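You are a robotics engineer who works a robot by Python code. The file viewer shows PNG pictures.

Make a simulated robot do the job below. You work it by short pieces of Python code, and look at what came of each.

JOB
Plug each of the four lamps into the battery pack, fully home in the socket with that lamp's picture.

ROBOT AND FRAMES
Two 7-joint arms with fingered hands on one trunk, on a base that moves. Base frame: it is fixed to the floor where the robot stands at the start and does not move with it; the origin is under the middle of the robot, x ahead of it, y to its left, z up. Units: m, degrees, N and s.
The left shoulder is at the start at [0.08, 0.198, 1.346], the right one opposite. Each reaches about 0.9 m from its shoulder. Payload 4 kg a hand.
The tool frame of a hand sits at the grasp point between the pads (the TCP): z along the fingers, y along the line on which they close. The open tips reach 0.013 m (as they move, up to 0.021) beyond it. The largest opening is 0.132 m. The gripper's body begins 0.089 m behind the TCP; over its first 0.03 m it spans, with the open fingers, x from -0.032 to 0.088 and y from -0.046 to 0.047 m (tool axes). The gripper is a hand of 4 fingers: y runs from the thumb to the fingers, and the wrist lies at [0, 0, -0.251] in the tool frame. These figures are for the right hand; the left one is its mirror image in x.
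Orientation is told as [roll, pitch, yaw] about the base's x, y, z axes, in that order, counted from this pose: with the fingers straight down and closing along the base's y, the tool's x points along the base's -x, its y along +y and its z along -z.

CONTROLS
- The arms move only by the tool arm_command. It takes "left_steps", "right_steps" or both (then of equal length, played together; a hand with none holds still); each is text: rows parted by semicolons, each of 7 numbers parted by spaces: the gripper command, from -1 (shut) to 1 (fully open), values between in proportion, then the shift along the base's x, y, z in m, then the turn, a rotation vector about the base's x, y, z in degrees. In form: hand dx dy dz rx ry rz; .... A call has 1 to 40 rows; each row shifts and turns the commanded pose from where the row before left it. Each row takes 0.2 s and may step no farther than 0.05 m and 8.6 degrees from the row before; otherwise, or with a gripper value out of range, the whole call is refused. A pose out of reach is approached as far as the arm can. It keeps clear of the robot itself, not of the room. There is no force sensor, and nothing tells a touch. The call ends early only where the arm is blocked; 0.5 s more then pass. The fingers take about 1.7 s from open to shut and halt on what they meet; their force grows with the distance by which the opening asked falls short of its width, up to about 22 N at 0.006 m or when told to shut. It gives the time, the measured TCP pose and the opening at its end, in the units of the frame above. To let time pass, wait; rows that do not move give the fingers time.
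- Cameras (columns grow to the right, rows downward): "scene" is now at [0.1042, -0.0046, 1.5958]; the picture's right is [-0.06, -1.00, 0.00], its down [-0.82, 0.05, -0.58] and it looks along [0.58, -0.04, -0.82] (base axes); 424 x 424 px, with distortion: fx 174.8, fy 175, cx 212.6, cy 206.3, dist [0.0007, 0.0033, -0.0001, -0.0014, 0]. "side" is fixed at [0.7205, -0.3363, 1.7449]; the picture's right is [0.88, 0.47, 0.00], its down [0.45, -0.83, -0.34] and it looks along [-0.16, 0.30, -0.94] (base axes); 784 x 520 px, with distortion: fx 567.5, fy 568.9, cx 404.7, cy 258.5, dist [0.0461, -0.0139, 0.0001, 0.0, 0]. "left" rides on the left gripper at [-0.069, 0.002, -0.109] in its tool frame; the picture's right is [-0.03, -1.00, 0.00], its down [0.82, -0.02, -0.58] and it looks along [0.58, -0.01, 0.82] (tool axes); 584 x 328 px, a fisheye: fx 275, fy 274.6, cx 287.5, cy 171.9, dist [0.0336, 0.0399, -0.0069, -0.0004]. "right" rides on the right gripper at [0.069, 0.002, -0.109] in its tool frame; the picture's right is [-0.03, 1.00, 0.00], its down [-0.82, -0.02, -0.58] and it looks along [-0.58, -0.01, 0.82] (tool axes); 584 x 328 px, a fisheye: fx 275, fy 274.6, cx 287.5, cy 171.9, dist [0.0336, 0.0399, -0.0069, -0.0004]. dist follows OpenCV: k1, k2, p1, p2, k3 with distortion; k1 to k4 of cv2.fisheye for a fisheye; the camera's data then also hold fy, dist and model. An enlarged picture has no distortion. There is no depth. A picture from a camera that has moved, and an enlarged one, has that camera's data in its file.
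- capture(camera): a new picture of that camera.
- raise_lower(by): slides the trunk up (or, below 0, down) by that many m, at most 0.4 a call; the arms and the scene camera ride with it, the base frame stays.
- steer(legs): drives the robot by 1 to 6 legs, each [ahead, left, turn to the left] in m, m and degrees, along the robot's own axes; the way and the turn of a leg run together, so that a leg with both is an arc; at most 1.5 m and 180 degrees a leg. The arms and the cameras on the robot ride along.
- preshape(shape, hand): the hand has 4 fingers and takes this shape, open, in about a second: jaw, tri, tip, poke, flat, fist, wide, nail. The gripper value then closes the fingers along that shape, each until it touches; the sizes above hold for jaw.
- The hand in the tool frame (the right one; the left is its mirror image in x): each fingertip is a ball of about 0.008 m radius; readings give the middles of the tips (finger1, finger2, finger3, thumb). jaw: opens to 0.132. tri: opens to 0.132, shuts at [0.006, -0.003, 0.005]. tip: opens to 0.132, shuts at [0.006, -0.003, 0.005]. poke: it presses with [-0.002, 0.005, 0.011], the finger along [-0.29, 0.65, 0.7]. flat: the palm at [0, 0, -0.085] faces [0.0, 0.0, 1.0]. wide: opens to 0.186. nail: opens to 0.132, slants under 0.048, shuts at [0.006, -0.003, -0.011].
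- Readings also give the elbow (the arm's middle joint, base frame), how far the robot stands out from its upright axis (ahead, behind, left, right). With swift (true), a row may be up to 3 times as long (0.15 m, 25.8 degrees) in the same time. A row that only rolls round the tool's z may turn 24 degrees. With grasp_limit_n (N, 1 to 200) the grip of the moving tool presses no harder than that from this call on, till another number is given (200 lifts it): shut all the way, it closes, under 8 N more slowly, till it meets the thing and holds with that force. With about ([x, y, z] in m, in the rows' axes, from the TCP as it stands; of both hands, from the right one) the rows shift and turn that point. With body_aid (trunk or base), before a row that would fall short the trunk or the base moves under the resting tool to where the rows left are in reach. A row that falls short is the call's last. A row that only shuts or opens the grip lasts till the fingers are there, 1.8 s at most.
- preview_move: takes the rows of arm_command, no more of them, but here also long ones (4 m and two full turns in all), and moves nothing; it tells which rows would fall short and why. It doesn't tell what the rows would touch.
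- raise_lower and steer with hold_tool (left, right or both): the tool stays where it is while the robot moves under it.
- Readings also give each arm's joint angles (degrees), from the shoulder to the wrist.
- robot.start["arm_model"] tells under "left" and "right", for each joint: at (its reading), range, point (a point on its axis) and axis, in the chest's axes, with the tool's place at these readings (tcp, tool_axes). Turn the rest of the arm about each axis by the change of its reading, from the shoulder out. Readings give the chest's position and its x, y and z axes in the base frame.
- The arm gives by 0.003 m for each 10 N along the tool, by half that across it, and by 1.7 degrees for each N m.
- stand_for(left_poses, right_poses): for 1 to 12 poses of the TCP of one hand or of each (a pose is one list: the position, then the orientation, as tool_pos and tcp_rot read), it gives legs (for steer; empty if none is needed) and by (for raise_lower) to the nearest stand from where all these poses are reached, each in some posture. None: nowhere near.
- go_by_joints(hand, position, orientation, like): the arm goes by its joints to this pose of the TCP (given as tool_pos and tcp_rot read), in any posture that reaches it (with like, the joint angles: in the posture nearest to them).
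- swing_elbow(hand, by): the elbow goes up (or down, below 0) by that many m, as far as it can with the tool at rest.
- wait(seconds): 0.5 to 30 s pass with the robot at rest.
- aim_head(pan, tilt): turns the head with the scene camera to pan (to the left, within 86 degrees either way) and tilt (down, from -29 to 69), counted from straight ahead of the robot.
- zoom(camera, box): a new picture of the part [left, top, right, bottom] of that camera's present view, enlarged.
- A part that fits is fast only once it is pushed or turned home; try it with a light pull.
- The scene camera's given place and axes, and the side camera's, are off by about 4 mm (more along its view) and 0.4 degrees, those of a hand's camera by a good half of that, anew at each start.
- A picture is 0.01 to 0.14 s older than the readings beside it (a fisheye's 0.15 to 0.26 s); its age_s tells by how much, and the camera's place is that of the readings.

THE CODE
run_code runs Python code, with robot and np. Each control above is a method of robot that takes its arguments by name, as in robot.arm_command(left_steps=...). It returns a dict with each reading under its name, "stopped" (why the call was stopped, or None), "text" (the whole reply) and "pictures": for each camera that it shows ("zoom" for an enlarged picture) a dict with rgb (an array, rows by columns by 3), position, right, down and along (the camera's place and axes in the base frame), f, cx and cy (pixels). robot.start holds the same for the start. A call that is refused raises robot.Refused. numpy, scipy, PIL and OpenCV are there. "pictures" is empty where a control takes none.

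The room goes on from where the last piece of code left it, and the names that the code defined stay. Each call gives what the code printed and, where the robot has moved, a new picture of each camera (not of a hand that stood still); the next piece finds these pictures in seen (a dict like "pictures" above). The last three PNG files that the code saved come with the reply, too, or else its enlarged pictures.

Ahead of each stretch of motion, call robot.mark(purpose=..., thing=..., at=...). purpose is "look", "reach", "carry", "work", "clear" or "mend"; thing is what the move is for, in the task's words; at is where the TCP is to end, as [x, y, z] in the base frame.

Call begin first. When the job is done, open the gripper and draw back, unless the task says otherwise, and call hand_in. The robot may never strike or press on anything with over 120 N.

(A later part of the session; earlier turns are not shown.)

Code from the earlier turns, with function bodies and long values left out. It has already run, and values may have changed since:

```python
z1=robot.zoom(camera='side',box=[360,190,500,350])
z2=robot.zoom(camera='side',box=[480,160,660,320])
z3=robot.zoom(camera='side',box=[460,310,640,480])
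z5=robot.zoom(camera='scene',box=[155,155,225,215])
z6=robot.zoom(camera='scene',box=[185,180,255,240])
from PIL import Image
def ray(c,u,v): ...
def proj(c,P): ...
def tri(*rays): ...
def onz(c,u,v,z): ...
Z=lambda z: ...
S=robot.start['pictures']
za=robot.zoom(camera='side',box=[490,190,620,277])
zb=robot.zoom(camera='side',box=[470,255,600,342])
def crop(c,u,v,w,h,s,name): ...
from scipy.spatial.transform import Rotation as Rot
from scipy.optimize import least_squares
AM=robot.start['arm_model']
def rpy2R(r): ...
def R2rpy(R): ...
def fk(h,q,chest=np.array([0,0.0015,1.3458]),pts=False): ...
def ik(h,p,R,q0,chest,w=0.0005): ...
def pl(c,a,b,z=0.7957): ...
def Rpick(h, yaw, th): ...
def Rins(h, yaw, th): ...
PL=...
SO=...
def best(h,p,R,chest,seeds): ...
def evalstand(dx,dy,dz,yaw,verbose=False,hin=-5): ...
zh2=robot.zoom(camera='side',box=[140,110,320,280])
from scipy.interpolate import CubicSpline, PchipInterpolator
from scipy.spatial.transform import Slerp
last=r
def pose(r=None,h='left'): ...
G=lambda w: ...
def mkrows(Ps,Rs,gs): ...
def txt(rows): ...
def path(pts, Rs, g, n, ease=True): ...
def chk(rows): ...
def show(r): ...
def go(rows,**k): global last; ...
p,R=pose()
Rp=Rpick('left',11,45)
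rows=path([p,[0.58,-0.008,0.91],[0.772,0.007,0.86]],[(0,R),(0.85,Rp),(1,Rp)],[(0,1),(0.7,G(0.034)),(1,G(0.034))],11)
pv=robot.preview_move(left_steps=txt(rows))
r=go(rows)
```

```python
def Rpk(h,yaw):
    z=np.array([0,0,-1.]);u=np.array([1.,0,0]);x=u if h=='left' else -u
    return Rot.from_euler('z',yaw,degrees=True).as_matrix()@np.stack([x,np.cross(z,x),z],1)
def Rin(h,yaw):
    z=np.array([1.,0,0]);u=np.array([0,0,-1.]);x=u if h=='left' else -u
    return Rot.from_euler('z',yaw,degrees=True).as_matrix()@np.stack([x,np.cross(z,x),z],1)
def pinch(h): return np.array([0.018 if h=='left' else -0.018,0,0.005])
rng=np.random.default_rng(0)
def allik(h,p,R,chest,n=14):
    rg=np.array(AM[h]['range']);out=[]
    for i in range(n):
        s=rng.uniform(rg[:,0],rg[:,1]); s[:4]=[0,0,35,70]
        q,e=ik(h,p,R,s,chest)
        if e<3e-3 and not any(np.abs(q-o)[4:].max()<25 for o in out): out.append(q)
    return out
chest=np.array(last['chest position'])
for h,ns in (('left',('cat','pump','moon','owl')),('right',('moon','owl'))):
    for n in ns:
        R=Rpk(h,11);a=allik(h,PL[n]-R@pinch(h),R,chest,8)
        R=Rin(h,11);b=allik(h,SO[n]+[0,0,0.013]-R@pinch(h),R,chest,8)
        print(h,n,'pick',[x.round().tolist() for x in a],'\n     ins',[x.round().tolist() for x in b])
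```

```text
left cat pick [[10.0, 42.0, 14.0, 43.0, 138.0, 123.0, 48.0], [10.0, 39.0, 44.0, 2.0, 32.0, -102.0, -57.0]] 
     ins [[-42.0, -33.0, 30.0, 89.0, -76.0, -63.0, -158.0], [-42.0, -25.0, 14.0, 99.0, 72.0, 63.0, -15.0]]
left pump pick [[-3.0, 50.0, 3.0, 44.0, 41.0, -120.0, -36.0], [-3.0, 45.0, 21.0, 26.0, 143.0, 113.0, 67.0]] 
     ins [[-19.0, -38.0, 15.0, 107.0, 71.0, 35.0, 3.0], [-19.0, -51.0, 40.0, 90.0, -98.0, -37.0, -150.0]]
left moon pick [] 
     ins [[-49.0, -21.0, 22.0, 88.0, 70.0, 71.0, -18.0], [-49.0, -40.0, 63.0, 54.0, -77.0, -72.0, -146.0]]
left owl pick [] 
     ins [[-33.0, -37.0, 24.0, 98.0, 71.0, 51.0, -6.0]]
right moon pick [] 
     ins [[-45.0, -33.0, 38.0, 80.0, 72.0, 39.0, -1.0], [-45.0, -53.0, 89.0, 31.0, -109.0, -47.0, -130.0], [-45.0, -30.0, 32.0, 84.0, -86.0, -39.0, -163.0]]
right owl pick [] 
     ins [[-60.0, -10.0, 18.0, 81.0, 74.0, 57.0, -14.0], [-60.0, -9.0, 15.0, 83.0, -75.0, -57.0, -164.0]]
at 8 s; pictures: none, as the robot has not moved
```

```python
def pk(n,h='left'):
    R=Rpk(h,11);return [float(x) for x in list(PL[n]-R@pinch(h))+list(R2rpy(R))]
def ins(n,h='left',dz=0.013,yaw=11):
    R=Rin(h,yaw);return [float(x) for x in list(SO[n]+[0,0,dz]-R@pinch(h))+list(R2rpy(R))]
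print(pk('pump'),ins('pump'))
for ns in (['pump'],['cat'],['pump','cat'],['moon'],['owl'],['moon','owl'],['pump','cat','moon','owl']):
    r=robot.stand_for(left_poses=[pk(n) for n in ns]+[ins(n) for n in ns]);print(ns,r['text'].replace('\n',' '))
for ns in (['moon'],['owl'],['moon','owl']):
    r=robot.stand_for(right_poses=[pk(n,'right') for n in ns]+[ins(n,'right') for n in ns]);print('R',ns,r['text'].replace('\n',' '))
V1=Z(robot.zoom(camera='left',box=[190,50,390,250]))
```

```text
code13:6: UserWarning: Gimbal lock detected. Setting third angle to zero since it is not possible to uniquely determine all angles.
  print(pk('pump'),ins('pump'))
[0.7796307106979421, 0.010165438083222194, 0.8008, 0.0, 0.0, -169.0] [0.5898918640827617, 0.031645955023117275, 0.8605, 10.999999999999977, -90.0, 0.0]
code13:8: UserWarning: Gimbal lock detected. Setting third angle to zero since it is not possible to uniquely determine all angles.
  r=robot.stand_for(left_poses=[pk(n) for n in ns]+[ins(n) for n in ns]);print(ns,r['text'].replace('\n',' '))
['pump'] legs: [[0.0, 0.075, 0.0], [0.0, 0.0, -30.0]] by: -0.1
['cat'] legs: [[0.0, 0.0, -30.0]] by: -0.1
['pump', 'cat'] legs: [[0.0, 0.075, 0.0], [0.0, 0.0, -30.0]] by: -0.1
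['moon'] legs: [[0.0, 0.0, -30.0]] by: -0.1
['owl'] legs: [[0.0, -0.075, 0.0], [0.0, 0.0, -60.0]] by: 0.0
['moon', 'owl'] legs: [[0.0, -0.075, 0.0], [0.0, 0.0, -60.0]] by: 0.0
['pump', 'cat', 'moon', 'owl'] legs: None by: None
code13:10: UserWarning: Gimbal lock detected. Setting third angle to zero since it is not possible to uniquely determine all angles.
  r=robot.stand_for(right_poses=[pk(n,'right') for n in ns]+[ins(n,'right') for n in ns]);print('R',ns,r['text'].replace('\n',' '))
R ['moon'] legs: [[0.0, 0.075, 0.0], [0.0, 0.0, 60.0]] by: 0.0
R ['owl'] legs: [[0.0, 0.0, 60.0]] by: -0.1
R ['moon', 'owl'] legs: [[0.0, -0.075, 0.0], [0.0, 0.0, 60.0]] by: -0.1
at 8 s; pictures: scene, side, 037_zoom.png
```

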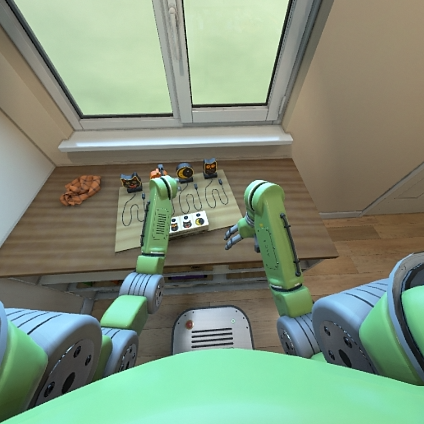

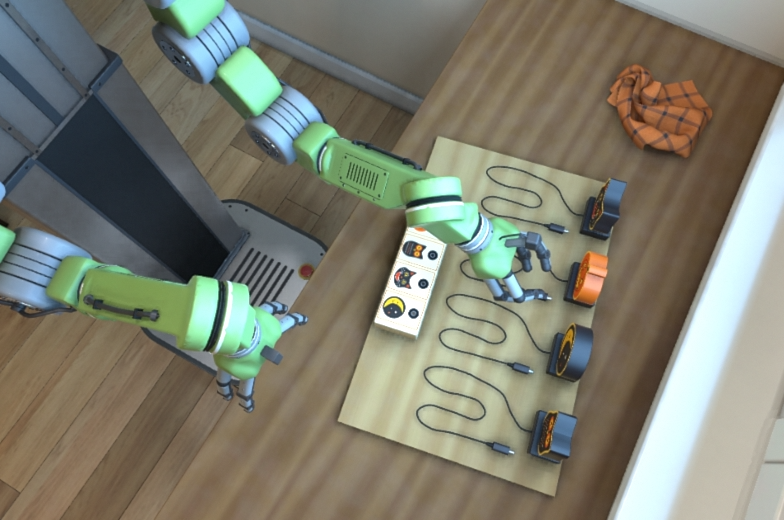

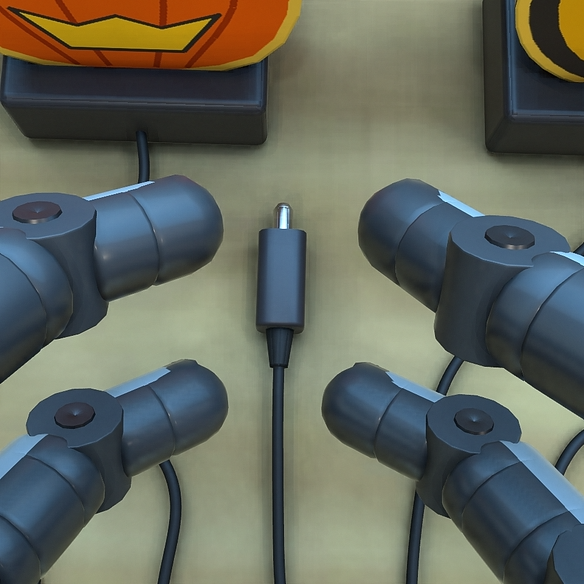

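```python
import warnings; warnings.filterwarnings('ignore')
def Ryp(h,yaw,pit):
    # camera-far upright hand (pit=0) to level hand (pit=90), heading yaw
    return Rot.from_euler('z',yaw,degrees=True).as_matrix()@Rot.from_euler('y',-pit,degrees=True).as_matrix()@Rpk(h,180)
print(np.abs(Ryp('left',11,90)-Rin('left',11)).max(),np.abs(Ryp('left',11,45)-Rpick('left',11,45)).max(),np.abs(Ryp('left',191,0)-Rpk('left',11)).max(),np.abs(Ryp('right',11,90)-Rin('right',11)).max())
def keyrows(h,keys,g=-0.5):
    p,R=pose(h=h)
    Ps=[p]+[np.array(k[0],float) for k in keys];Rs=[R]+[Ryp(h,k[1],k[2]) for k in keys]
    return mkrows(Ps,Rs,[g]*len(Ps))
for sgn in (1,-1):
    n='pump';Pp=np.array(pk(n)[:3]);Pi=np.array(ins(n)[:3])
    keys=[([0.76,0.008,0.87],11,0),([0.77,0.008,0.86],11+90*sgn,0),([0.775,0.008,0.85],11+180*sgn,0),(Pp,11+180*sgn,0),
          (Pp+[0,0,0.1],11+180*sgn,0),([0.7,0.02,0.92],11+90*sgn,0),([0.65,0.02,0.92],11,0),([0.62,0.03,0.92],11,45),(Pi+[0,0,0.04],11,90),(Pi,11,90)]
    print(sgn,robot.preview_move(left_steps=txt(keyrows('left',keys)))['text'])
zh3=robot.zoom(camera='side',box=[190,270,360,430])
```

```text
2.4133238267594856e-16 1.1102230246251565e-16 1.6653345369377348e-16 2.4133238267594856e-16
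1 every row is in reach
left fingertips at the last pose, as now bent (base frame): [[0.589, 0.054, 0.88], [0.589, 0.054, 0.844], [0.598, 0.009, 0.845], [0.598, 0.007, 0.881]]
-1 left hand would fall short: row 2, 3, 4, 5, 6, 7 (row 2: joint 4, 7 at its end (1 is at the shoulder); short by 0.004 m and 31.0 degrees; another posture of the arm reaches the last pose; with body_aid the robot looks for a place from which the rows are in reach)
left fingertips at the last pose, as now bent (base frame): [[0.589, 0.054, 0.88], [0.589, 0.054, 0.844], [0.598, 0.009, 0.845], [0.598, 0.007, 0.881]]
at 8 s; pictures: scene, side, 041_zoom.png
```

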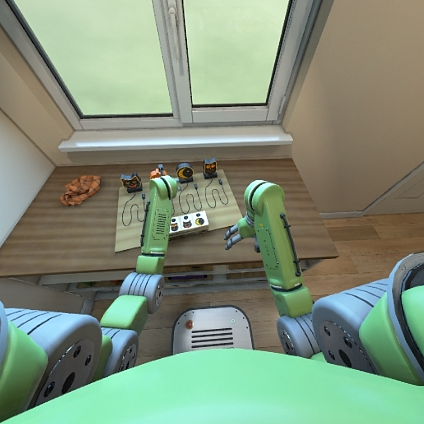

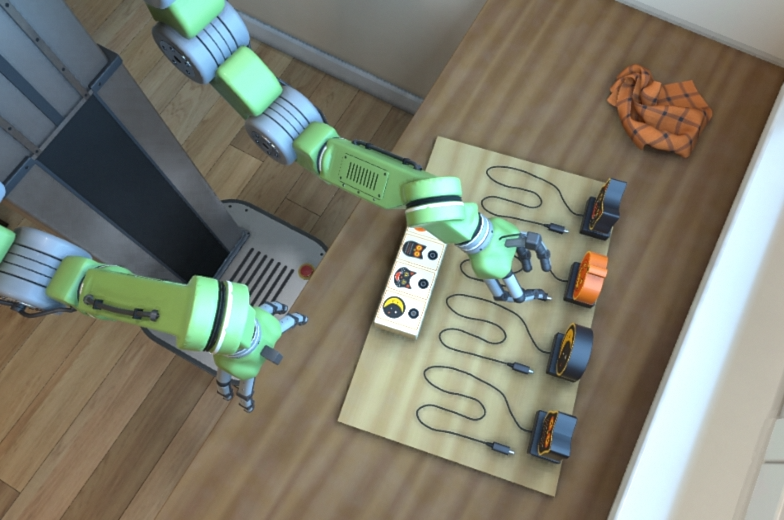

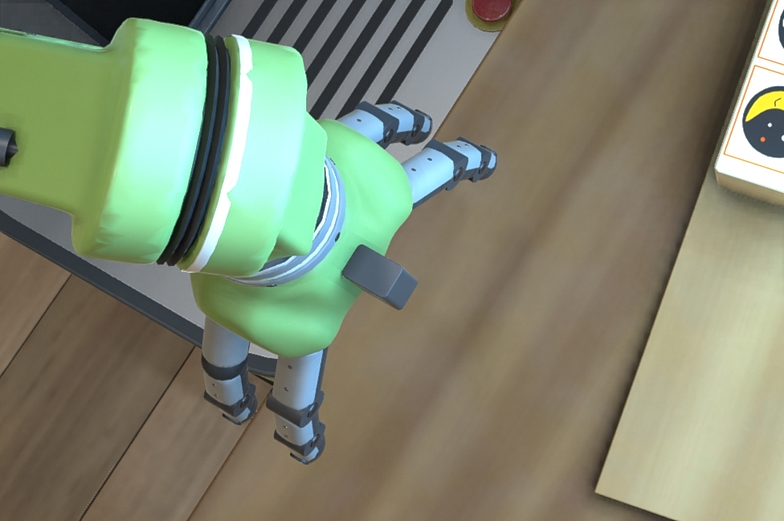

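```python
ps=np.array(robot.start['right_tool_pos']);pn=np.array(last['right_tool_pos'])
for a,b in [((469,259),(400,309)),((487,238),(417,283)),((409,203),(342,272)),((427,177),(359,245))]:
    o1,d1=ray(Z(zh2),*a);o2,d2=ray(Z(zh3),*b)
    print(tri((o1-ps,d1),(o2-pn,d2)))
# mat thickness / table
print('mat corner',tri(ray(Z(zh3),595,493),ray(seen['right'] if 'right' in seen else S['right'],*( (263,212) if 'right' in seen else (181,208)))), list(seen.keys()))
print(V1['position'],V1['f'])
for nm,a,b in [('tip',(283,202),(335,452)),('body c',(281,280),(295,440)),('relief end',(279,367),(253,428))]:
    print(nm,tri(ray(V1,*a),ray(Z(z2),*b)),onz(V1,*a,0.7957))
crop(V1,281,285,60,100,4,'a.png')
```

```text
(array([ 0.0481, -0.0017,  0.0964]), [np.float64(0.00026593353047098), np.float64(0.0002659335304709523)])
(array([0.0476, 0.0108, 0.0929]), [np.float64(0.00031975967345512904), np.float64(0.0003197596734551516)])
(array([ 0.0282, -0.0012,  0.126 ]), [np.float64(0.0004209901265692044), np.float64(0.0004209901265692037)])
(array([0.0289, 0.011 , 0.128 ]), [np.float64(0.0005580987245560823), np.float64(0.0005580987245560637)])
mat corner (array([ 0.5945, -0.3353,  0.786 ]), [np.float64(0.0023037508175751346), np.float64(0.0023037508175751636)]) ['scene', 'right', 'left', 'side']
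[0.7445 0.004  0.9857] 725.8
tip (array([0.8185, 0.0169, 0.7969]), [np.float64(4.719491605101535e-06), np.float64(4.719491605174023e-06)]) [0.8189 0.017  0.7957]
body c (array([0.797 , 0.013 , 0.7965]), [np.float64(0.0001487135498907741), np.float64(0.00014871354989073995)]) [0.7971 0.013  0.7957]
relief end (array([0.7743, 0.0087, 0.7956]), [np.float64(0.000571478011344528), np.float64(0.0005714780113447179)]) [0.7737 0.0085 0.7957]
at 8 s; pictures: a.png
```

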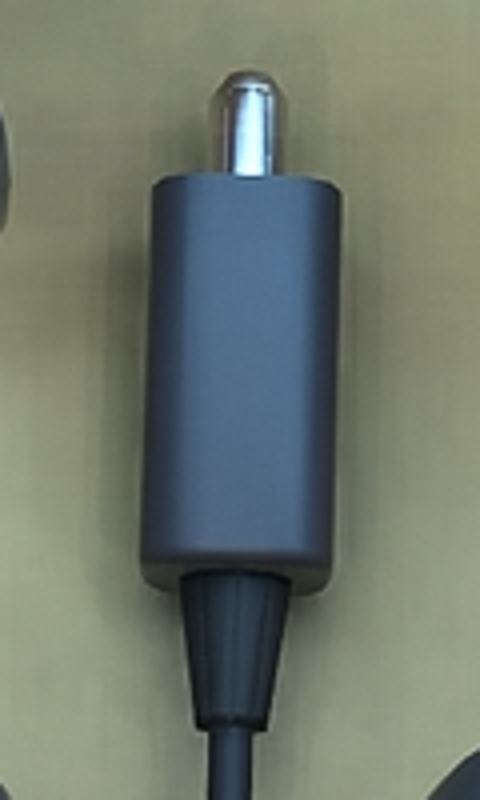

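```python
def cp(c,u0,v0,w,h,s): return lambda x,y:(u0-w+(x+0.5)/s-0.5,v0-h+(y+0.5)/s-0.5)
m=cp(V1,281,285,60,100,4)
tip=onz(V1,*m(249,70),0.796);sh=onz(V1,*m(247,175),0.802);re=onz(V1,*m(237,556),0.802);rel=onz(V1,*m(231,728),0.796)
print(tip,sh,re,rel,np.linalg.norm((tip-sh)[:2]),np.linalg.norm(sh-re),np.linalg.norm((re-rel)[:2]),np.degrees(np.arctan2(*(tip-rel)[1::-1])))
print('width',np.linalg.norm(onz(V1,*m(146,370),0.798)-onz(V1,*m(339,370),0.798)),'pin',np.linalg.norm(onz(V1,*m(209,140),0.796)-onz(V1,*m(289,140),0.796)))
def yprows(h,pts,yp,g,n,ease=True,start=None):
    # pts: TCP way points after the present one; yp: list of (s,yaw,pit)
    p,R=start or pose(h=h)
    pts=np.array([p]+[np.array(x,float) for x in pts])
    L=np.r_[0,np.cumsum(np.linalg.norm(np.diff(pts,axis=0),axis=1)+1e-6)];L/=L[-1]
    t=np.linspace(0,1,n+1);s=(0.75*t+0.25*(3*t**2-2*t**3)) if ease else t
    P=PchipInterpolator(L,pts)(s);yp=np.array(yp,float)
    Y=np.interp(s,yp[:,0],yp[:,1]);Pi=np.interp(s,yp[:,0],yp[:,2])
    RR=[R]+[Ryp(h,a,b) for a,b in zip(Y[1:],Pi[1:])]
    gs=np.full(n+1,g) if np.isscalar(g) else np.interp(s,[k for k,_ in g],[x for _,x in g])
    return mkrows(P,RR,gs)
u=np.array([np.cos(np.radians(10.8)),np.sin(np.radians(10.8)),0])
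pin=sh-0.017*u;pin[2]=0.797
Pp=pin-Rpk('left',10.8)@pinch('left');print(Pp)
rows=yprows('left',[[0.768,0.008,0.85],Pp+[0,0,0.03]],[(0,10.8,44.8),(0.75,145.8,0),(1,190.8,0)],G(0.03),26)
chk(rows);pv=robot.preview_move(left_steps=txt(rows));print(pv['text'])
if pv['text'].startswith('every'):
    r=go(rows)
    V2=Z(robot.zoom(camera='left',box=[210,50,370,210]))
```

```text
[0.8188 0.017  0.796 ] [0.8093 0.0152 0.802 ] [0.7839 0.0105 0.802 ] [0.7738 0.0087 0.796 ] 0.00968813975859398 0.025761850132475315 0.010328306077437873 10.460371755061649
width 0.012894230039698862 pin 0.005475358610058984
[0.7749 0.0087 0.802 ]
rows 26 max step 0.0012 max turn 8.2
every row is in reach
left fingertips at the last pose, as now bent (base frame): [[0.76, -0.018, 0.829], [0.796, -0.011, 0.829], [0.787, 0.034, 0.829], [0.751, 0.029, 0.829]]
rows 26 max step 0.0012 max turn 8.2
stopped None t 14.3 pos [0.7739, 0.0079, 0.8339] rot [-0.1, -0.3, -169.2] w 0.029
tips [[-0.0182, 0.0229, 0.005], [0.0177, 0.0232, 0.0051], [0.0182, -0.0229, 0.0046], [-0.0178, -0.0238, 0.0056]] q [-2.9, 47.6, 7.3, 49.1, 132.2, 131.1, 56.0] chest [0.109, -0.1602, 1.2293]
at 14 s; pictures: scene, left, side, 045_zoom.png
```

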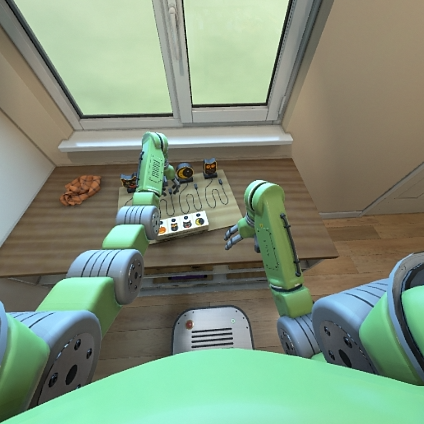

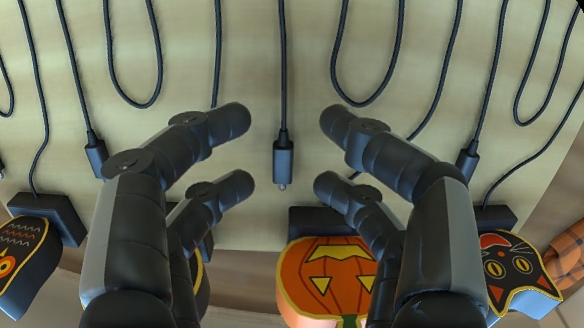

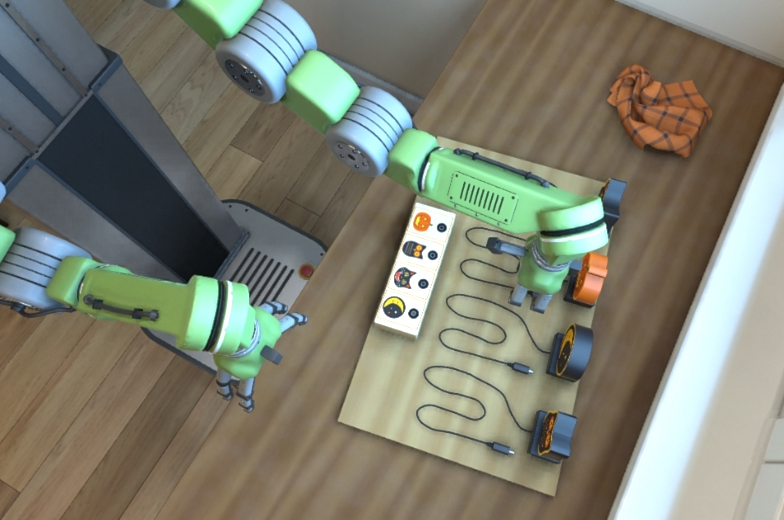

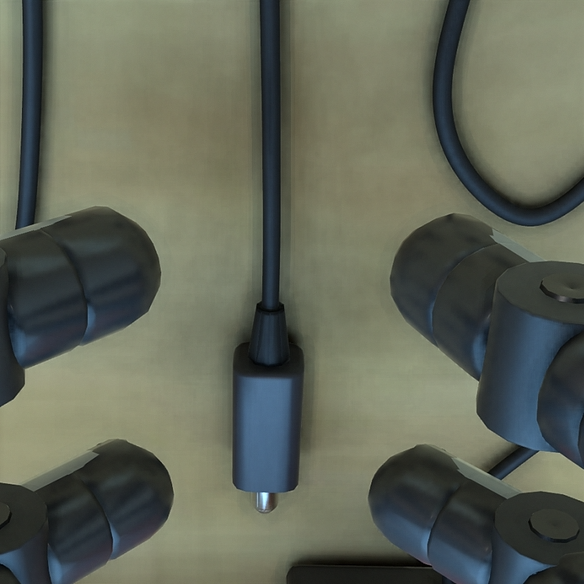

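```python
from PIL import ImageDraw
print('shoulder top',tri(ray(V1,*m(247,175)),ray(V2,265.5,491)))
print('tip',tri(ray(V1,*m(249,70)),ray(V2,265.5,513)))
print('rear top',tri(ray(V1,*m(237,556)),ray(V2,268.5,374)))
print('relief',tri(ray(V1,*m(231,728)),ray(V2,270,310)))
def tipsbase(r,h='left'):
    p,R=pose(r,h);return p+np.array(r[h+'_fingertips'])@R.T
def circ(c,P,rad):
    o=np.array(c['position']);d=P-o;D=np.linalg.norm(d);d/=D
    a=np.cross(d,[0.3,0.2,1]);a/=np.linalg.norm(a);b=np.cross(d,a)
    t=np.linspace(0,2*np.pi,60);al=np.arcsin(rad/D)
    return proj(c,o+np.cos(al)*d+np.sin(al)*(np.outer(np.cos(t),a)+np.outer(np.sin(t),b)))
def overlay(c,curves,name,s=2,box=None):
    im=Image.fromarray(c['rgb'])
    x0=y0=0
    if box is not None: im=im.crop(box);x0,y0=box[:2]
    im=im.resize((im.width*s,im.height*s),Image.BICUBIC);d=ImageDraw.Draw(im)
    for q in curves:
        q=(np.atleast_2d(q)-[x0,y0]+0.5)*s-0.5
        if len(q)==1: x,y=q[0];d.line([x-5,y,x+5,y],fill=(255,0,0));d.line([x,y-5,x,y+5],fill=(255,0,0))
        else: d.line([tuple(x) for x in q],fill=(0,255,0))
    im.save(name)
overlay(V2,[circ(V2,P,0.008) for P in tipsbase(last)],'a.png')
```

```text
shoulder top (array([0.8073, 0.0134, 0.8084]), [np.float64(0.0014898940525905737), np.float64(0.001489894052590558)])
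tip (array([0.816 , 0.0151, 0.804 ]), [np.float64(0.0014411797279640158), np.float64(0.0014411797279640912)])
rear top (array([0.783 , 0.0089, 0.8079]), [np.float64(0.0014946831731197036), np.float64(0.001494683173119656)])
relief (array([0.7728, 0.007 , 0.8045]), [np.float64(0.0015437795062473363), np.float64(0.0015437795062473087)])
at 14 s; pictures: a.png
```

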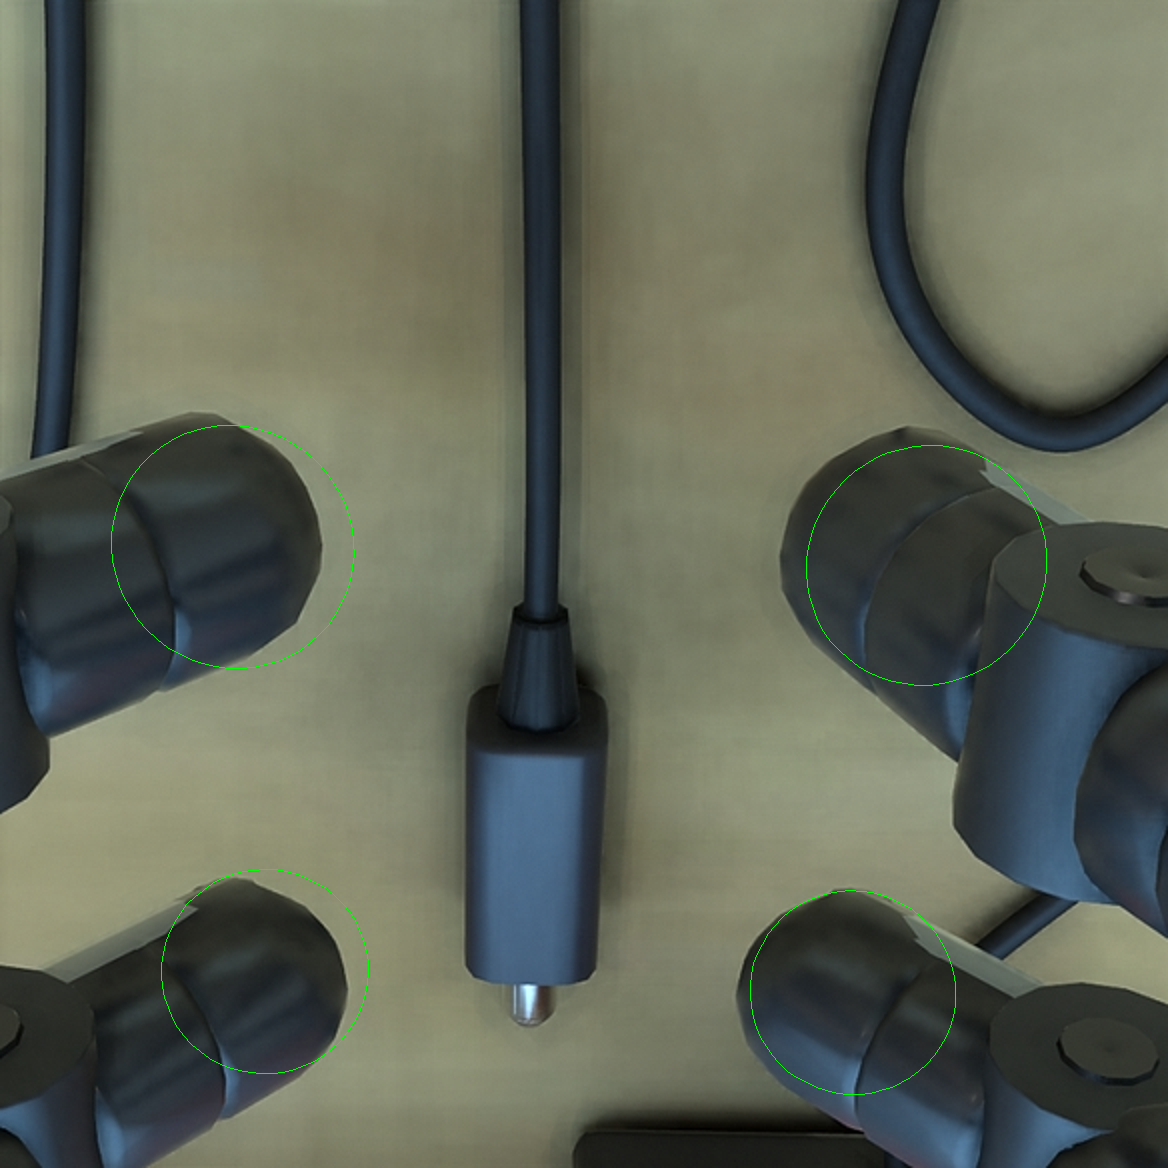

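```python
import os,glob
print(sorted(os.listdir('.')))
im=Image.open(sorted(glob.glob('*zoom.png'))[-1]);print(im.info)
W1=Z(robot.zoom(camera='left',box=[20,100,160,240]))
W2=Z(robot.zoom(camera='left',box=[420,110,560,250]))
W3=Z(robot.zoom(camera='left',box=[260,190,390,320]))
```

```text
['.link', '.mark', '.new', '.shown', 'a.png', 'b.png', 'c.png', 'now.json', 'pics', 'printed.txt']
Traceback (most recent call last):
  File "code18", line 4, in <module>
    im=Image.open(sorted(glob.glob('*zoom.png'))[-1]);print(im.info)
                  ~~~~~~~~~~~~~~~~~~~~~~~~~~~~~~^^^^
IndexError: list index out of range
at 14 s; pictures: none, as the robot has not moved
```

```python
print(sorted(os.listdir('pics')))
W1=Z(robot.zoom(camera='left',box=[20,100,160,240]))
W2=Z(robot.zoom(camera='left',box=[420,110,560,250]))
W3=Z(robot.zoom(camera='left',box=[260,190,390,320]))
```

```text
['000_left.json', '000_left.png', '000_right.json', '000_right.png', '000_scene.json', '000_scene.png', '000_side.json', '000_side.png', '001_left.json', '001_left.png', '001_right.json', '001_right.png', '001_scene.json', '001_scene.png', '001_side.json', '001_side.png', '002_zoom.json', '002_zoom.png', '003_zoom.json', '003_zoom.png', '004_zoom.json', '004_zoom.png', '005_zoom.json', '005_zoom.png', '006_zoom.json', '006_zoom.png', '007_zoom.json', '007_zoom.png', '008_zoom.json', '008_zoom.png', '009_zoom.json', '009_zoom.png', '010_zoom.json', '010_zoom.png', '013_left.json', '013_left.png', '013_right.json', '013_right.png', '013_scene.json', '013_scene.png', '013_side.json', '013_side.png', '014_zoom.json', '014_zoom.png', '015_zoom.json', '015_zoom.png', '016_zoom.json', '016_zoom.png', '017_zoom.json', '017_zoom.png', '018_zoom.json', '018_zoom.png', '022_left.json', '022_left.png',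 '022_right.json', '022_right.png', '022_scene.json', '022_scene.png', '022_side.json', '022_side.png', '024_left.json', '024_left.png', '024_right.json', '024_right.png', '024_scene.json', '024_scene.png', '024_side.json', '024_side.png', '026_left.json', '026_left.png', '026_right.json', '026_right.png', '026_scene.json', '026_scene.png', '026_side.json', '026_side.png', '037_zoom.json', '037_zoom.png', '038_left.json', '038_left.png', '038_right.json', '038_right.png', '038_scene.json', '038_scene.png', '038_side.json', '038_side.png', '041_zoom.json', '041_zoom.png', '042_left.json', '042_left.png', '042_right.json', '042_right.png', '042_scene.json', '042_scene.png', '042_side.json', '042_side.png', '045_zoom.json', '045_zoom.png', '046_left.json', '046_left.png', '046_right.json', '046_right.png', '046_scene.json', '046_scene.png', '046_side.json', '046_side.png']
at 14 s; pictures: 047_zoom.png, 048_zoom.png, 049_zoom.png
```

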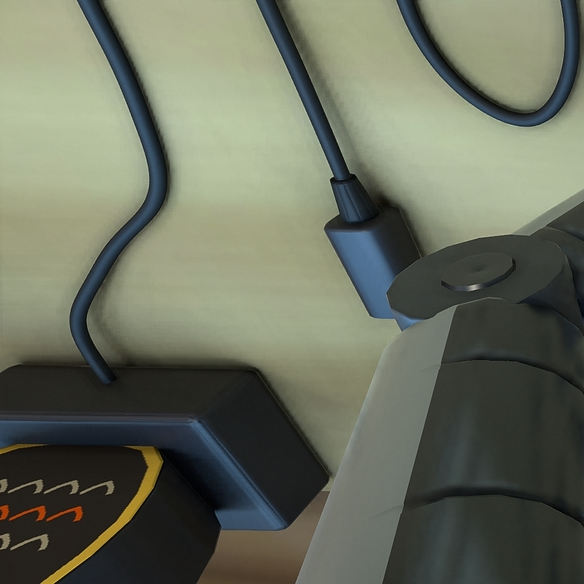

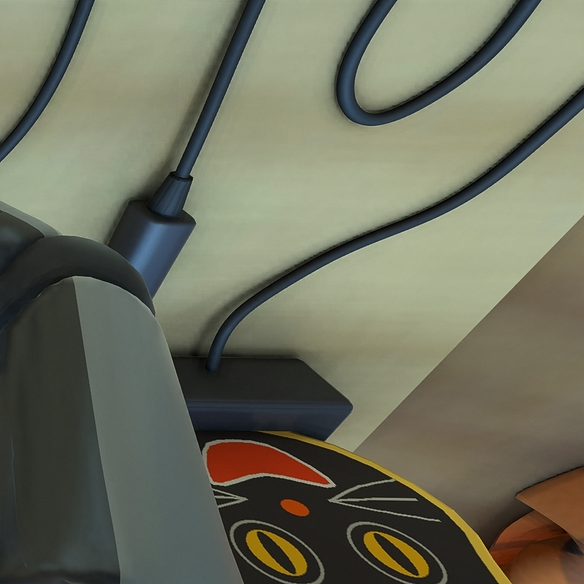

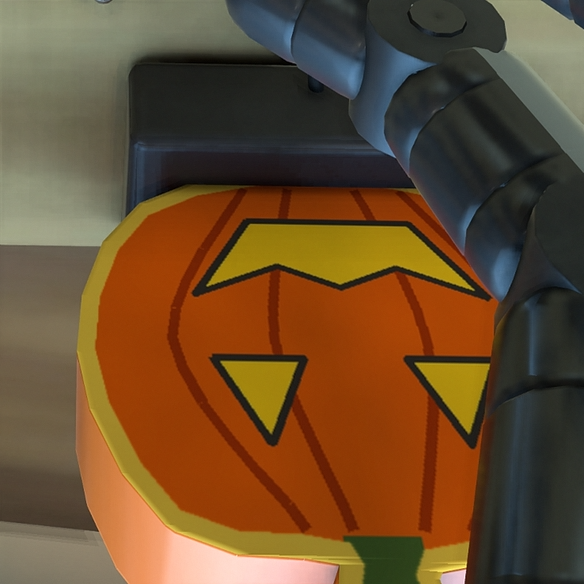

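```python
import json
def loadpic(n):
    d=json.load(open(f'pics/{n}.json'));d={k:(np.array(v) if isinstance(v,list) else v) for k,v in d.items()};d['rgb']=np.array(Image.open(f'pics/{n}.png').convert('RGB'));return d
L1=loadpic('038_left');print({k:v for k,v in L1.items() if k!='rgb'})
RA=rpy2R([0.2,-44.8,10.8]);RB=pose()[1]
# obs: (point, picture, (u,v), kind, toolR, viewid, sigma_px)
ma=cp(None,404,230,110,70,4);mb=cp(None,421,241,110,70,4)
OBS=[]
def ob(pt,c,uv,kind,R=None,vid=None,s=1.0): OBS.append((pt,c,np.array(uv,float),kind,R,vid,s))
for pt,a,b in [('ptip',m(249,70),(265.5,513)),('psh',m(247,175),(265.5,491)),('pre',m(237,556),(268.5,374)),('prel',m(231,728),(270,309))]:
    ob(pt,V1,a,'left',RA,0,1);ob(pt,V2,b,'left',RB,1,1.5)
for pt,a,b in [('m1',(222,14),(193,295)),('m2',(187,52),(246,220)),('m3',(42,47),(409,223)),('m4',(8,6),(490,299))]:
    ob(pt,V1,a,'left',RA,0,1.5);ob(pt,W3,b,'left',RB,1,1.5)
ob('ptip',Z(zb),mb(736,362),'side',s=1);ob('prel',Z(zb),mb(125,185),'side',s=1)
ob('crel',Z(za),ma(136,193),'side',s=1);ob('crel',W2,(182,176),'left',RB,1,2)
ob('mrel',Z(z3),(263,167),'side',s=1);ob('mrel',W1,(343,179),'left',RB,1,2)
for n,a,b in [('pump',(430,122),(88,241)),('owl',(400.5,212),(150,228)),('cat',(370,305),(210,215)),('moon',(338,402),(269,203))]:
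    ob('s'+n,Z(z1),a,'side',s=.7);ob('s'+n,Z(z6),b,'scene',s=.7)
for n,c,a,c2,b in [('cb',Z(z2),(350,223),Z(z5),(154,262)),('pb',Z(z2),(295,440),Z(z5),(286.5,237)),('mb',Z(z3),(304,180),Z(z6),(232,62)),('ob',Z(z3),(242,425),Z(z6),(355,39))]:
    ob(n,c,a,'side',s=1.5);ob(n,c2,b,'scene',s=1.5)
ob('pb',V1,(281,280),'left',RA,0,3)
def corr(c,kind,x,R=None,dv=None):
    c=dict(c);t,w=x[:3],x[3:6]
    if R is not None: t=R@t;w=R@w
    if dv is not None: t=t+dv[:3];w=w+dv[3:]
    Q=Rot.from_rotvec(w).as_matrix()
    c['position']=np.array(c['position'])+t
    for k in('right','down','along'):
        v=Q@np.array(c[k]);c[k]=v/np.linalg.norm(v)
    return c
# fingertip ball centres seen in V2 (inner edge and outline), tool frame
FT=[(V2,RB,pose()[0],np.array([-0.018,-0.0228,0.005]),(100.5,268)),(V2,RB,pose()[0],np.array([-0.018,0.0228,0.005]),(450,273)),
    (V2,RB,pose()[0],np.array([0.018,-0.0228,0.005]),(122,489)),(V2,RB,pose()[0],np.array([0.018,0.0228,0.005]),(420,495))]
print([proj(V2,p+R@t) for c,R,p,t,uv in FT])
FT=[(c,R,p,t*[1,-1,1] if np.linalg.norm(proj(c,p+R@t)[0]-uv)>100 else t,uv) for c,R,p,t,uv in FT]
def BA(verbose=True):
    global CAL,PTS
    names=sorted({o[0] for o in OBS});kinds=['left','side','scene','right'];vids=sorted({o[5] for o in OBS if o[5] is not None})
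    P0=[tri(*[ray(o[1],*o[2]) for o in OBS if o[0]==n])[0] for n in names]
    x0=np.r_[np.zeros(24),np.zeros(6*len(vids)),np.ravel(P0)]
    pri={'left':[.0022]*3+[np.radians(.25)]*3,'right':[.0022]*3+[np.radians(.25)]*3,'side':[.004]*3+[np.radians(.4)]*3,'scene':[.004]*3+[np.radians(.4)]*3}
    def un(x): return {k:x[6*i:6*i+6] for i,k in enumerate(kinds)},{v:x[24+6*i:30+6*i] for i,v in enumerate(vids)},dict(zip(names,x[24+6*len(vids):].reshape(-1,3)))
    def f(x):
        C,D,P=un(x);r=[]
        for pt,c,uv,kind,R,vid,s in OBS:
            r+=list((proj(corr(c,kind,C[kind],R,D.get(vid)),P[pt])[0]-uv)/s)
        for c,R,p,t,uv in FT:
            r+=list((proj(corr(c,'left',C['left'],R),p+R@t)[0]-uv)/4)
        for k in kinds:r+=list(C[k]/pri[k])
        for v in vids:r+=list(D[v]/np.array([.0004]*3+[np.radians(.12)]*3))
        return np.array(r)
    s=least_squares(f,x0,x_scale=0.001);C,D,P=un(s.x);CAL,PTS=C,P
    sd=np.sqrt(np.diag(np.linalg.inv(s.jac.T@s.jac)));Cs,Ds,Ps=un(sd)
    if verbose:
        for k in kinds:print(k,C[k][:3]*1000,np.degrees(C[k][3:]),'+-',(Cs[k][:3]*1000).round(1))
        for n in names:print(n,P[n],(Ps[n]*1000).round(1))
        print('res',s.fun[:2*len(OBS)+2*len(FT)].round(1))
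BA()
```

```text
{'position': array([0.7445, 0.004 , 0.9857]), 'right': array([ 0.2068, -0.9783,  0.0152]), 'down': array([-0.9647, -0.2065, -0.1634]), 'along': array([ 0.1629,  0.0192, -0.9864]), 'f': 275.0, 'cx': 287.5, 'cy': 171.9, 'fy': 274.6, 'dist': array([ 0.0336,  0.0399, -0.0069, -0.0004]), 'model': 'fisheye', 'age_s': 0.163}
[array([[455.8503, 283.4843]]), array([[117.6984, 275.3381]]), array([[424.9678, 493.3586]]), array([[135.296 , 487.4115]])]
left [1.1515 0.1392 1.7423] [ 0.6355 -0.0208 -0.13  ] +- [0.7 0.6 1. ]
side [ 0.8039 -0.6822 -0.1134] [-0.0298 -0.0613  0.2156] +- [3.4 3.3 3.4]
scene [ 1.6901  0.2219 -1.0101] [-0.103  -0.0597 -0.0858] +- [3.4 3.3 3.5]
right [0. 0. 0.] [-0.  0.  0.] +- [2.2 2.2 2.2]
cb [0.7736 0.1404 0.7979] [1.2 2.  4.1]
crel [0.7507 0.1356 0.7994] [0.8 1.5 2.3]
m1 [0.8429 0.035  0.8382] [1.3 0.6 1.7]
m2 [0.8411 0.0446 0.8232] [1.4 0.7 1.9]
m3 [0.8382 0.0759 0.8206] [1.5 1.  2. ]
m4 [0.8342 0.0813 0.8384] [1.4 1.  1.8]
mb [ 0.8212 -0.1176  0.7982] [1.3 1.3 4.5]
mrel [ 0.7993 -0.1213  0.7965] [0.9 0.8 1.6]
ob [ 0.8454 -0.2464  0.7978] [1.7 1.3 5. ]
pb [0.7975 0.0114 0.7986] [1.1 0.9 3.3]
pre [0.7849 0.0092 0.8036] [0.8 0.4 1.9]
prel [0.7747 0.0073 0.7991] [0.7 0.4 1.7]
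psh [0.8093 0.0136 0.8046] [1.  0.5 1.9]
ptip [0.8183 0.0154 0.7999] [0.8 0.5 1.6]
scat [ 0.6154 -0.0757  0.8318] [0.9 1.2 3.3]
smoon [ 0.6251 -0.1285  0.8312] [0.9 1.2 3.5]
sowl [ 0.6055 -0.0229  0.8314] [0.8 1.3 3.3]
spump [0.5956 0.0303 0.8309] [0.9 1.4 3.2]
res [-1.5 -0.6 -1.   0.2 -0.7  0.  -0.8  0.1 -0.2  0.  -0.3  0.   0.2  0.2 -0.2 -0.4 -1.2  0.1 -0.9  0.1 -2.5  0.3 -1.8  0.2  9.4 -2.1  6.8 -0.8 -2.5  0.6 -1.8
  0.2 -0.9  0.4  0.8 -0.3 -0.1 -0.1 -0.1  0.1  0.5 -0.  -0.1 -0.4  0.2 -0.1  0.3  0.2 -0.2  0.1 -0.4 -0.2 -0.1  0.1 -0.2 -0.1 -0.   0.  -0.  -0.   0.2 -0.2
  0.4  0.2  0.   0.   0.1 -0.1  0.1 -0.1  0.2  0.1 -0.   0.  -0.  -0.  -0.1  0.   1.2  1.4 -0.1  1.9  0.7  0.1 -0.4 -0.3]
at 14 s; pictures: none, as the robot has not moved
```

```python
OBS=[o for o in OBS if o[0]!='m3']
BA()
```

```text
left [ 1.8267 -1.4054  1.5303] [ 0.0277 -0.2853 -0.0061] +- [0.7 0.6 1. ]
side [ 0.2173 -0.3807 -0.425 ] [-0.0455 -0.0666  0.0683] +- [3.4 3.3 3.5]
scene [ 1.7956  0.8194 -1.0912] [-0.0419 -0.0171 -0.1685] +- [3.4 3.3 3.5]
right [ 0.  0. -0.] [ 0. -0.  0.] +- [2.2 2.2 2.2]
cb [0.7744 0.1411 0.7961] [1.2 2.  4.2]
crel [0.7516 0.1368 0.7964] [0.8 1.5 2.4]
m1 [0.8443 0.0356 0.8362] [1.4 0.6 1.7]
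m2 [0.8428 0.0454 0.8207] [1.5 0.7 1.9]
m4 [0.8363 0.0829 0.8355] [1.4 1.1 1.8]
mb [ 0.8214 -0.1174  0.7964] [1.3 1.3 4.5]
mrel [ 0.7992 -0.1217  0.7969] [0.9 0.8 1.6]
ob [ 0.8453 -0.2465  0.7959] [1.7 1.3 5.1]
pb [0.798  0.0118 0.7967] [1.1 0.9 3.4]
pre [0.785  0.0092 0.8031] [0.9 0.4 1.9]
prel [0.775  0.0073 0.7982] [0.7 0.4 1.7]
psh [0.8098 0.0139 0.8034] [1.  0.5 2. ]
ptip [0.8189 0.0157 0.7985] [0.9 0.5 1.6]
scat [ 0.6154 -0.0751  0.8304] [0.9 1.2 3.4]
smoon [ 0.625  -0.128   0.8297] [0.9 1.2 3.5]
sowl [ 0.6057 -0.0222  0.8299] [0.8 1.3 3.3]
spump [0.5959 0.0311 0.8294] [0.9 1.4 3.3]
res [-0.2 -0.3  0.2  0.2  0.2  0.   0.2 -0.   0.2  0.   0.2 -0.   0.6 -0.4  0.1 -0.6 -0.3  0.  -0.2  0.  -0.9  0.1 -0.6  0.   0.1 -0.   0.1 -0.  -0.5  0.3  0.3
 -0.5  0.1  0.2  0.2 -0.2  0.3 -0.  -0.1 -0.2  0.1 -0.1  0.3  0.1 -0.2  0.2 -0.4 -0.2 -0.1  0.1 -0.3 -0.1 -0.   0.  -0.  -0.   0.2 -0.2  0.5  0.3  0.   0.
  0.2 -0.   0.1 -0.1  0.3  0.1  0.  -0.   0.1  0.  -0.1  0.   0.8  1.  -0.4  1.8  0.4 -0.1 -0.5 -0.1]
at 14 s; pictures: none, as the robot has not moved
```

```python
def line(h,Pt,Rt,g,n,start=None):
    p,R=start or pose(h=h)
    t=np.linspace(0,1,n+1);s=1-(1-t)**1.6
    Ps=[p+(np.array(Pt)-p)*k for k in s];RR=Slerp([0,1],Rot.from_matrix([R,Rt]))(s).as_matrix()
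    return mkrows(Ps,RR,[g]*(n+1) if np.isscalar(g) else np.interp(t,[0,1],g))
pin=PTS['psh']-0.017*u;pin[2]=0.799
Rg=Rpk('left',10.8);Pp=pin-Rg@pinch('left');print(Pp)
r=go(line('left',Pp,Rg,G(0.026),4))
V3=Z(robot.zoom(camera='left',box=[230,100,340,210]))
```

```text
[0.7755 0.0073 0.804 ]
rows 4 max step 0.011 max turn 0.12
stopped None t 15.4 pos [0.7758, 0.0077, 0.8049] rot [0.0, 0.1, -169.2] w 0.0259
tips [[-0.0184, 0.0191, 0.0049], [0.0181, 0.021, 0.0045], [0.0184, -0.02, 0.0051], [-0.017, -0.0215, 0.0058]] q [-2.9, 48.6, 3.5, 47.5, 137.0, 123.5, 60.9] chest [0.1087, -0.1601, 1.228]
at 15 s; pictures: scene, left, side, 051_zoom.png
```

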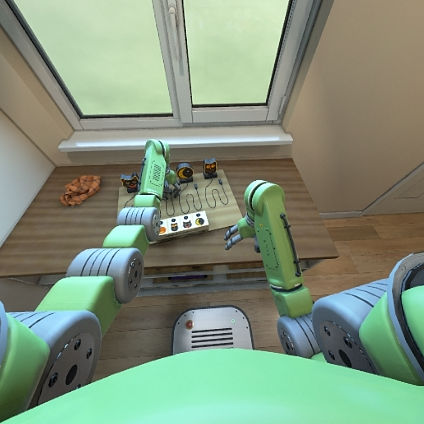

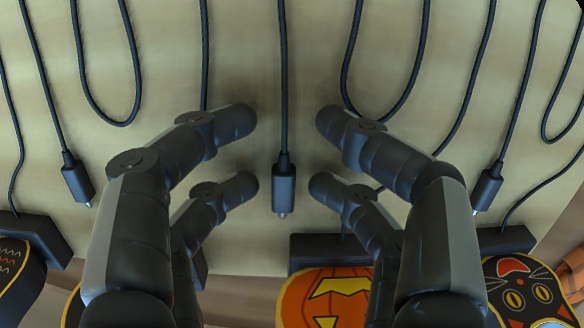

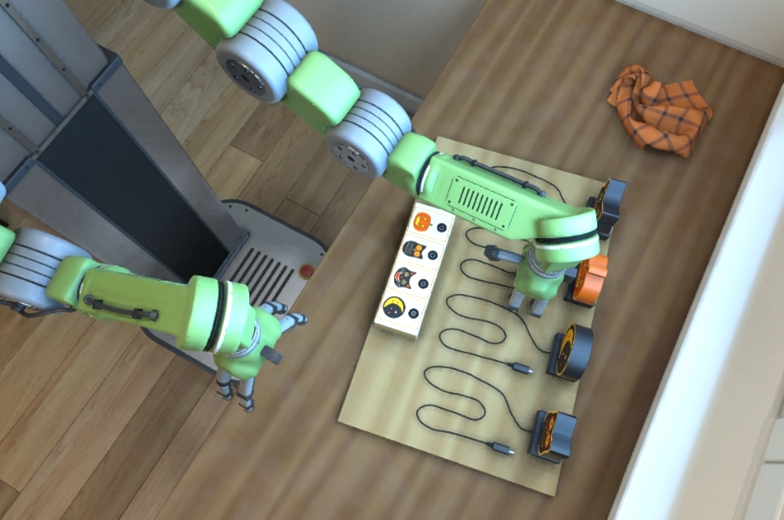

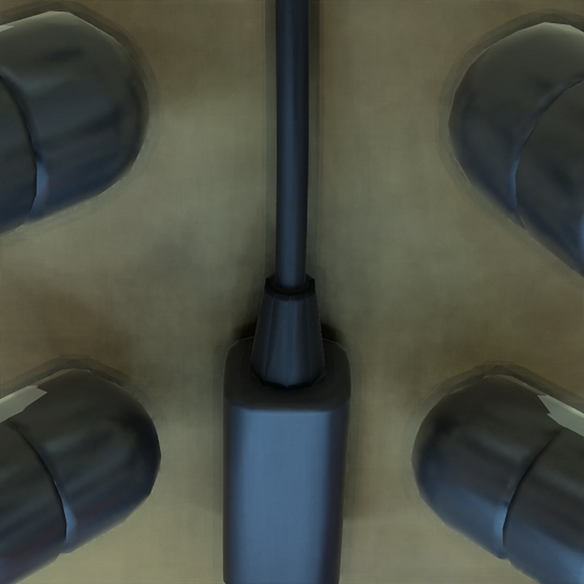

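```python
V3b=Z(robot.zoom(camera='left',box=[235,140,335,240]))
W4=Z(robot.zoom(camera='left',box=[30,120,130,220]))
W5=Z(robot.zoom(camera='left',box=[440,130,540,230]))
```

```text
at 15 s; pictures: 053_zoom.png, 054_zoom.png, 055_zoom.png
```

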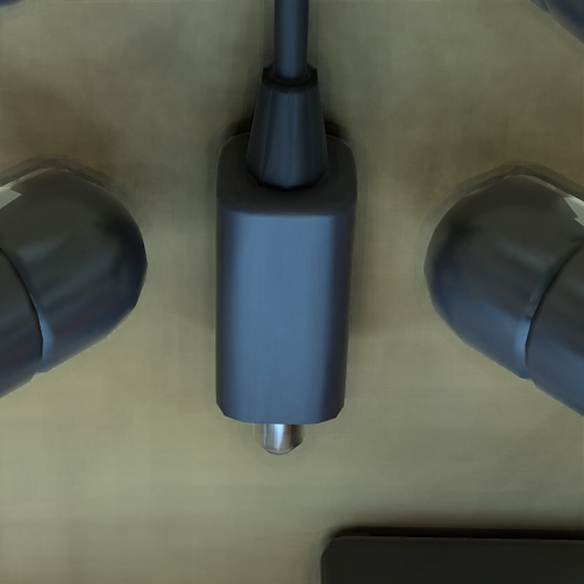

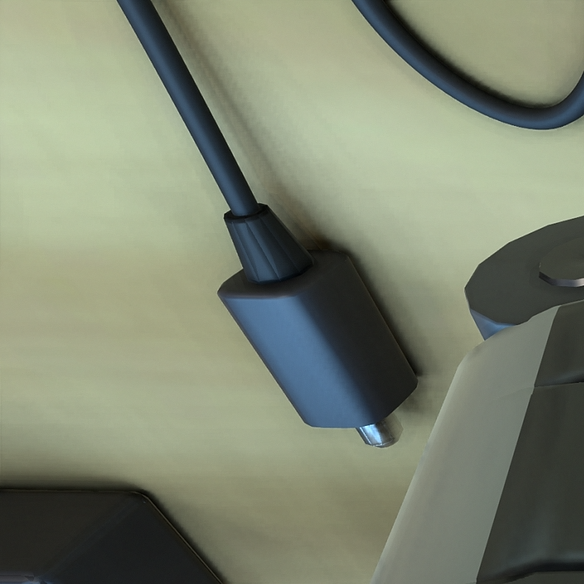

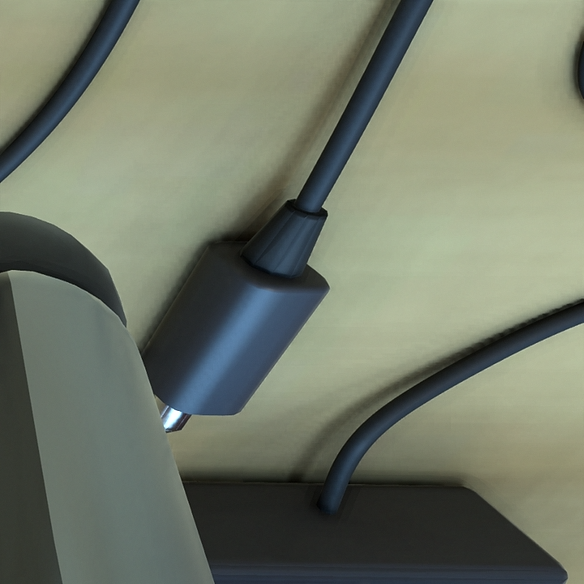

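```python
RC=pose()[1]
for pt,c,uv in [('ptip',V3b,(280,454)),('psh',V3b,(280,423)),('pre',V3b,(285,212)),('prel',V3b,(290,76)),('mrel',W4,(246,213)),('crel',W5,(306,209))]:
    ob(pt,c,uv,'left',RC,2,2.5)
BA()
p,R=pose()
for k in('ptip','psh','pre','prel'):print(k,(PTS[k]-p)@R)
print('rear face bottom', onz(corr(V3b,'left',CAL['left'],RC),288,133,0.791))
```

```text
left [ 1.2319 -1.418   1.22  ] [ 0.0128 -0.243  -0.0382] +- [0.7 0.6 1. ]
side [ 0.3919 -1.0073  0.3545] [-0.0422 -0.1114  0.0257] +- [3.4 3.3 3.4]
scene [ 1.6997  0.9331 -0.9092] [-0.0171 -0.0164 -0.1924] +- [3.4 3.3 3.5]
right [ 0.  0. -0.] [-0. -0. -0.] +- [2.2 2.2 2.2]
cb [0.7758 0.1416 0.7947] [1.2 2.  4.1]
crel [0.753  0.1378 0.7941] [0.8 1.2 1.8]
m1 [0.8461 0.0361 0.8352] [1.3 0.6 1.6]
m2 [0.8445 0.0459 0.8196] [1.4 0.7 1.8]
m4 [0.8381 0.084  0.8343] [1.4 1.  1.7]
mb [ 0.8228 -0.1175  0.7948] [1.3 1.3 4.5]
mrel [ 0.8007 -0.1218  0.7957] [0.9 0.7 1.4]
ob [ 0.8467 -0.2469  0.7943] [1.6 1.2 5.1]
pb [0.7994 0.012  0.7953] [1.  0.9 3.3]
pre [0.7857 0.0093 0.8031] [0.8 0.4 1.5]
prel [0.7761 0.0075 0.7968] [0.7 0.4 1.5]
psh [0.8111 0.014  0.8023] [0.9 0.4 1.5]
ptip [0.8204 0.0159 0.7971] [0.8 0.4 1.4]
scat [ 0.6163 -0.075   0.829 ] [0.8 1.2 3.3]
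smoon [ 0.6258 -0.128   0.8284] [0.9 1.1 3.5]
sowl [ 0.6065 -0.022   0.8286] [0.8 1.3 3.3]
spump [0.5968 0.0314 0.8281] [0.8 1.4 3.2]
res [-0.2 -0.2  0.2 -0.3  0.2 -0.   0.1 -0.1  0.3  0.2  0.   0.8  0.4 -1.   0.2 -0.7 -0.3  0.  -0.2  0.  -0.9  0.1 -0.6  0.   0.3 -0.1  0.2 -0.  -0.4  0.4 -0.3
 -0.6  0.4  0.2 -1.8  0.   0.7  0.2  1.6  0.2  0.1 -0.1  0.2  0.1 -0.2  0.2 -0.4 -0.2 -0.1  0.1 -0.3 -0.1 -0.   0.  -0.  -0.   0.2 -0.2  0.4  0.2 -0.1  0.
  0.2  0.   0.1 -0.1  0.3  0.1  0.1 -0.   0.1  0.1 -0.1 -0.1  0.1  0.4  0.   0.1  0.2 -0.5 -0.3  0.1 -1.3 -0.6  1.4 -0.5  1.   1.6 -0.7  2.4  0.5  0.2 -0.7
  0.2]
ptip [0.0453 0.0003 0.0079]
psh [0.0359 0.0004 0.0027]
pre [0.01   0.0003 0.0019]
prel [0.0002 0.0002 0.0081]
rear face bottom [0.7866 0.0094 0.791 ]
at 15 s; pictures: none, as the robot has not moved
```

```python
GG=G(0.005)
r=go(np.array([[G(0.026),0,0,-0.0015,0,0,0],[GG,0,0,0,0,0,0],[GG,0,0,0,0,0,0]]))
V4=Z(robot.zoom(camera='left',box=[235,115,335,225]))
```

```text
rows 3 max step 0.0015 max turn 0.0
stopped None t 17.1 pos [0.7745, 0.0073, 0.802] rot [0.0, 0.2, -169.2] w 0.0071
tips [[-0.0176, 0.0048, 0.002], [0.018, 0.0111, 0.005], [0.0182, -0.0123, 0.005], [-0.0174, -0.0063, 0.003]] q [-2.9, 48.7, 3.2, 47.3, 137.4, 122.9, 61.2] chest [0.1086, -0.1601, 1.2281]
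at 17 s; pictures: scene, left, side, 057_zoom.png
```

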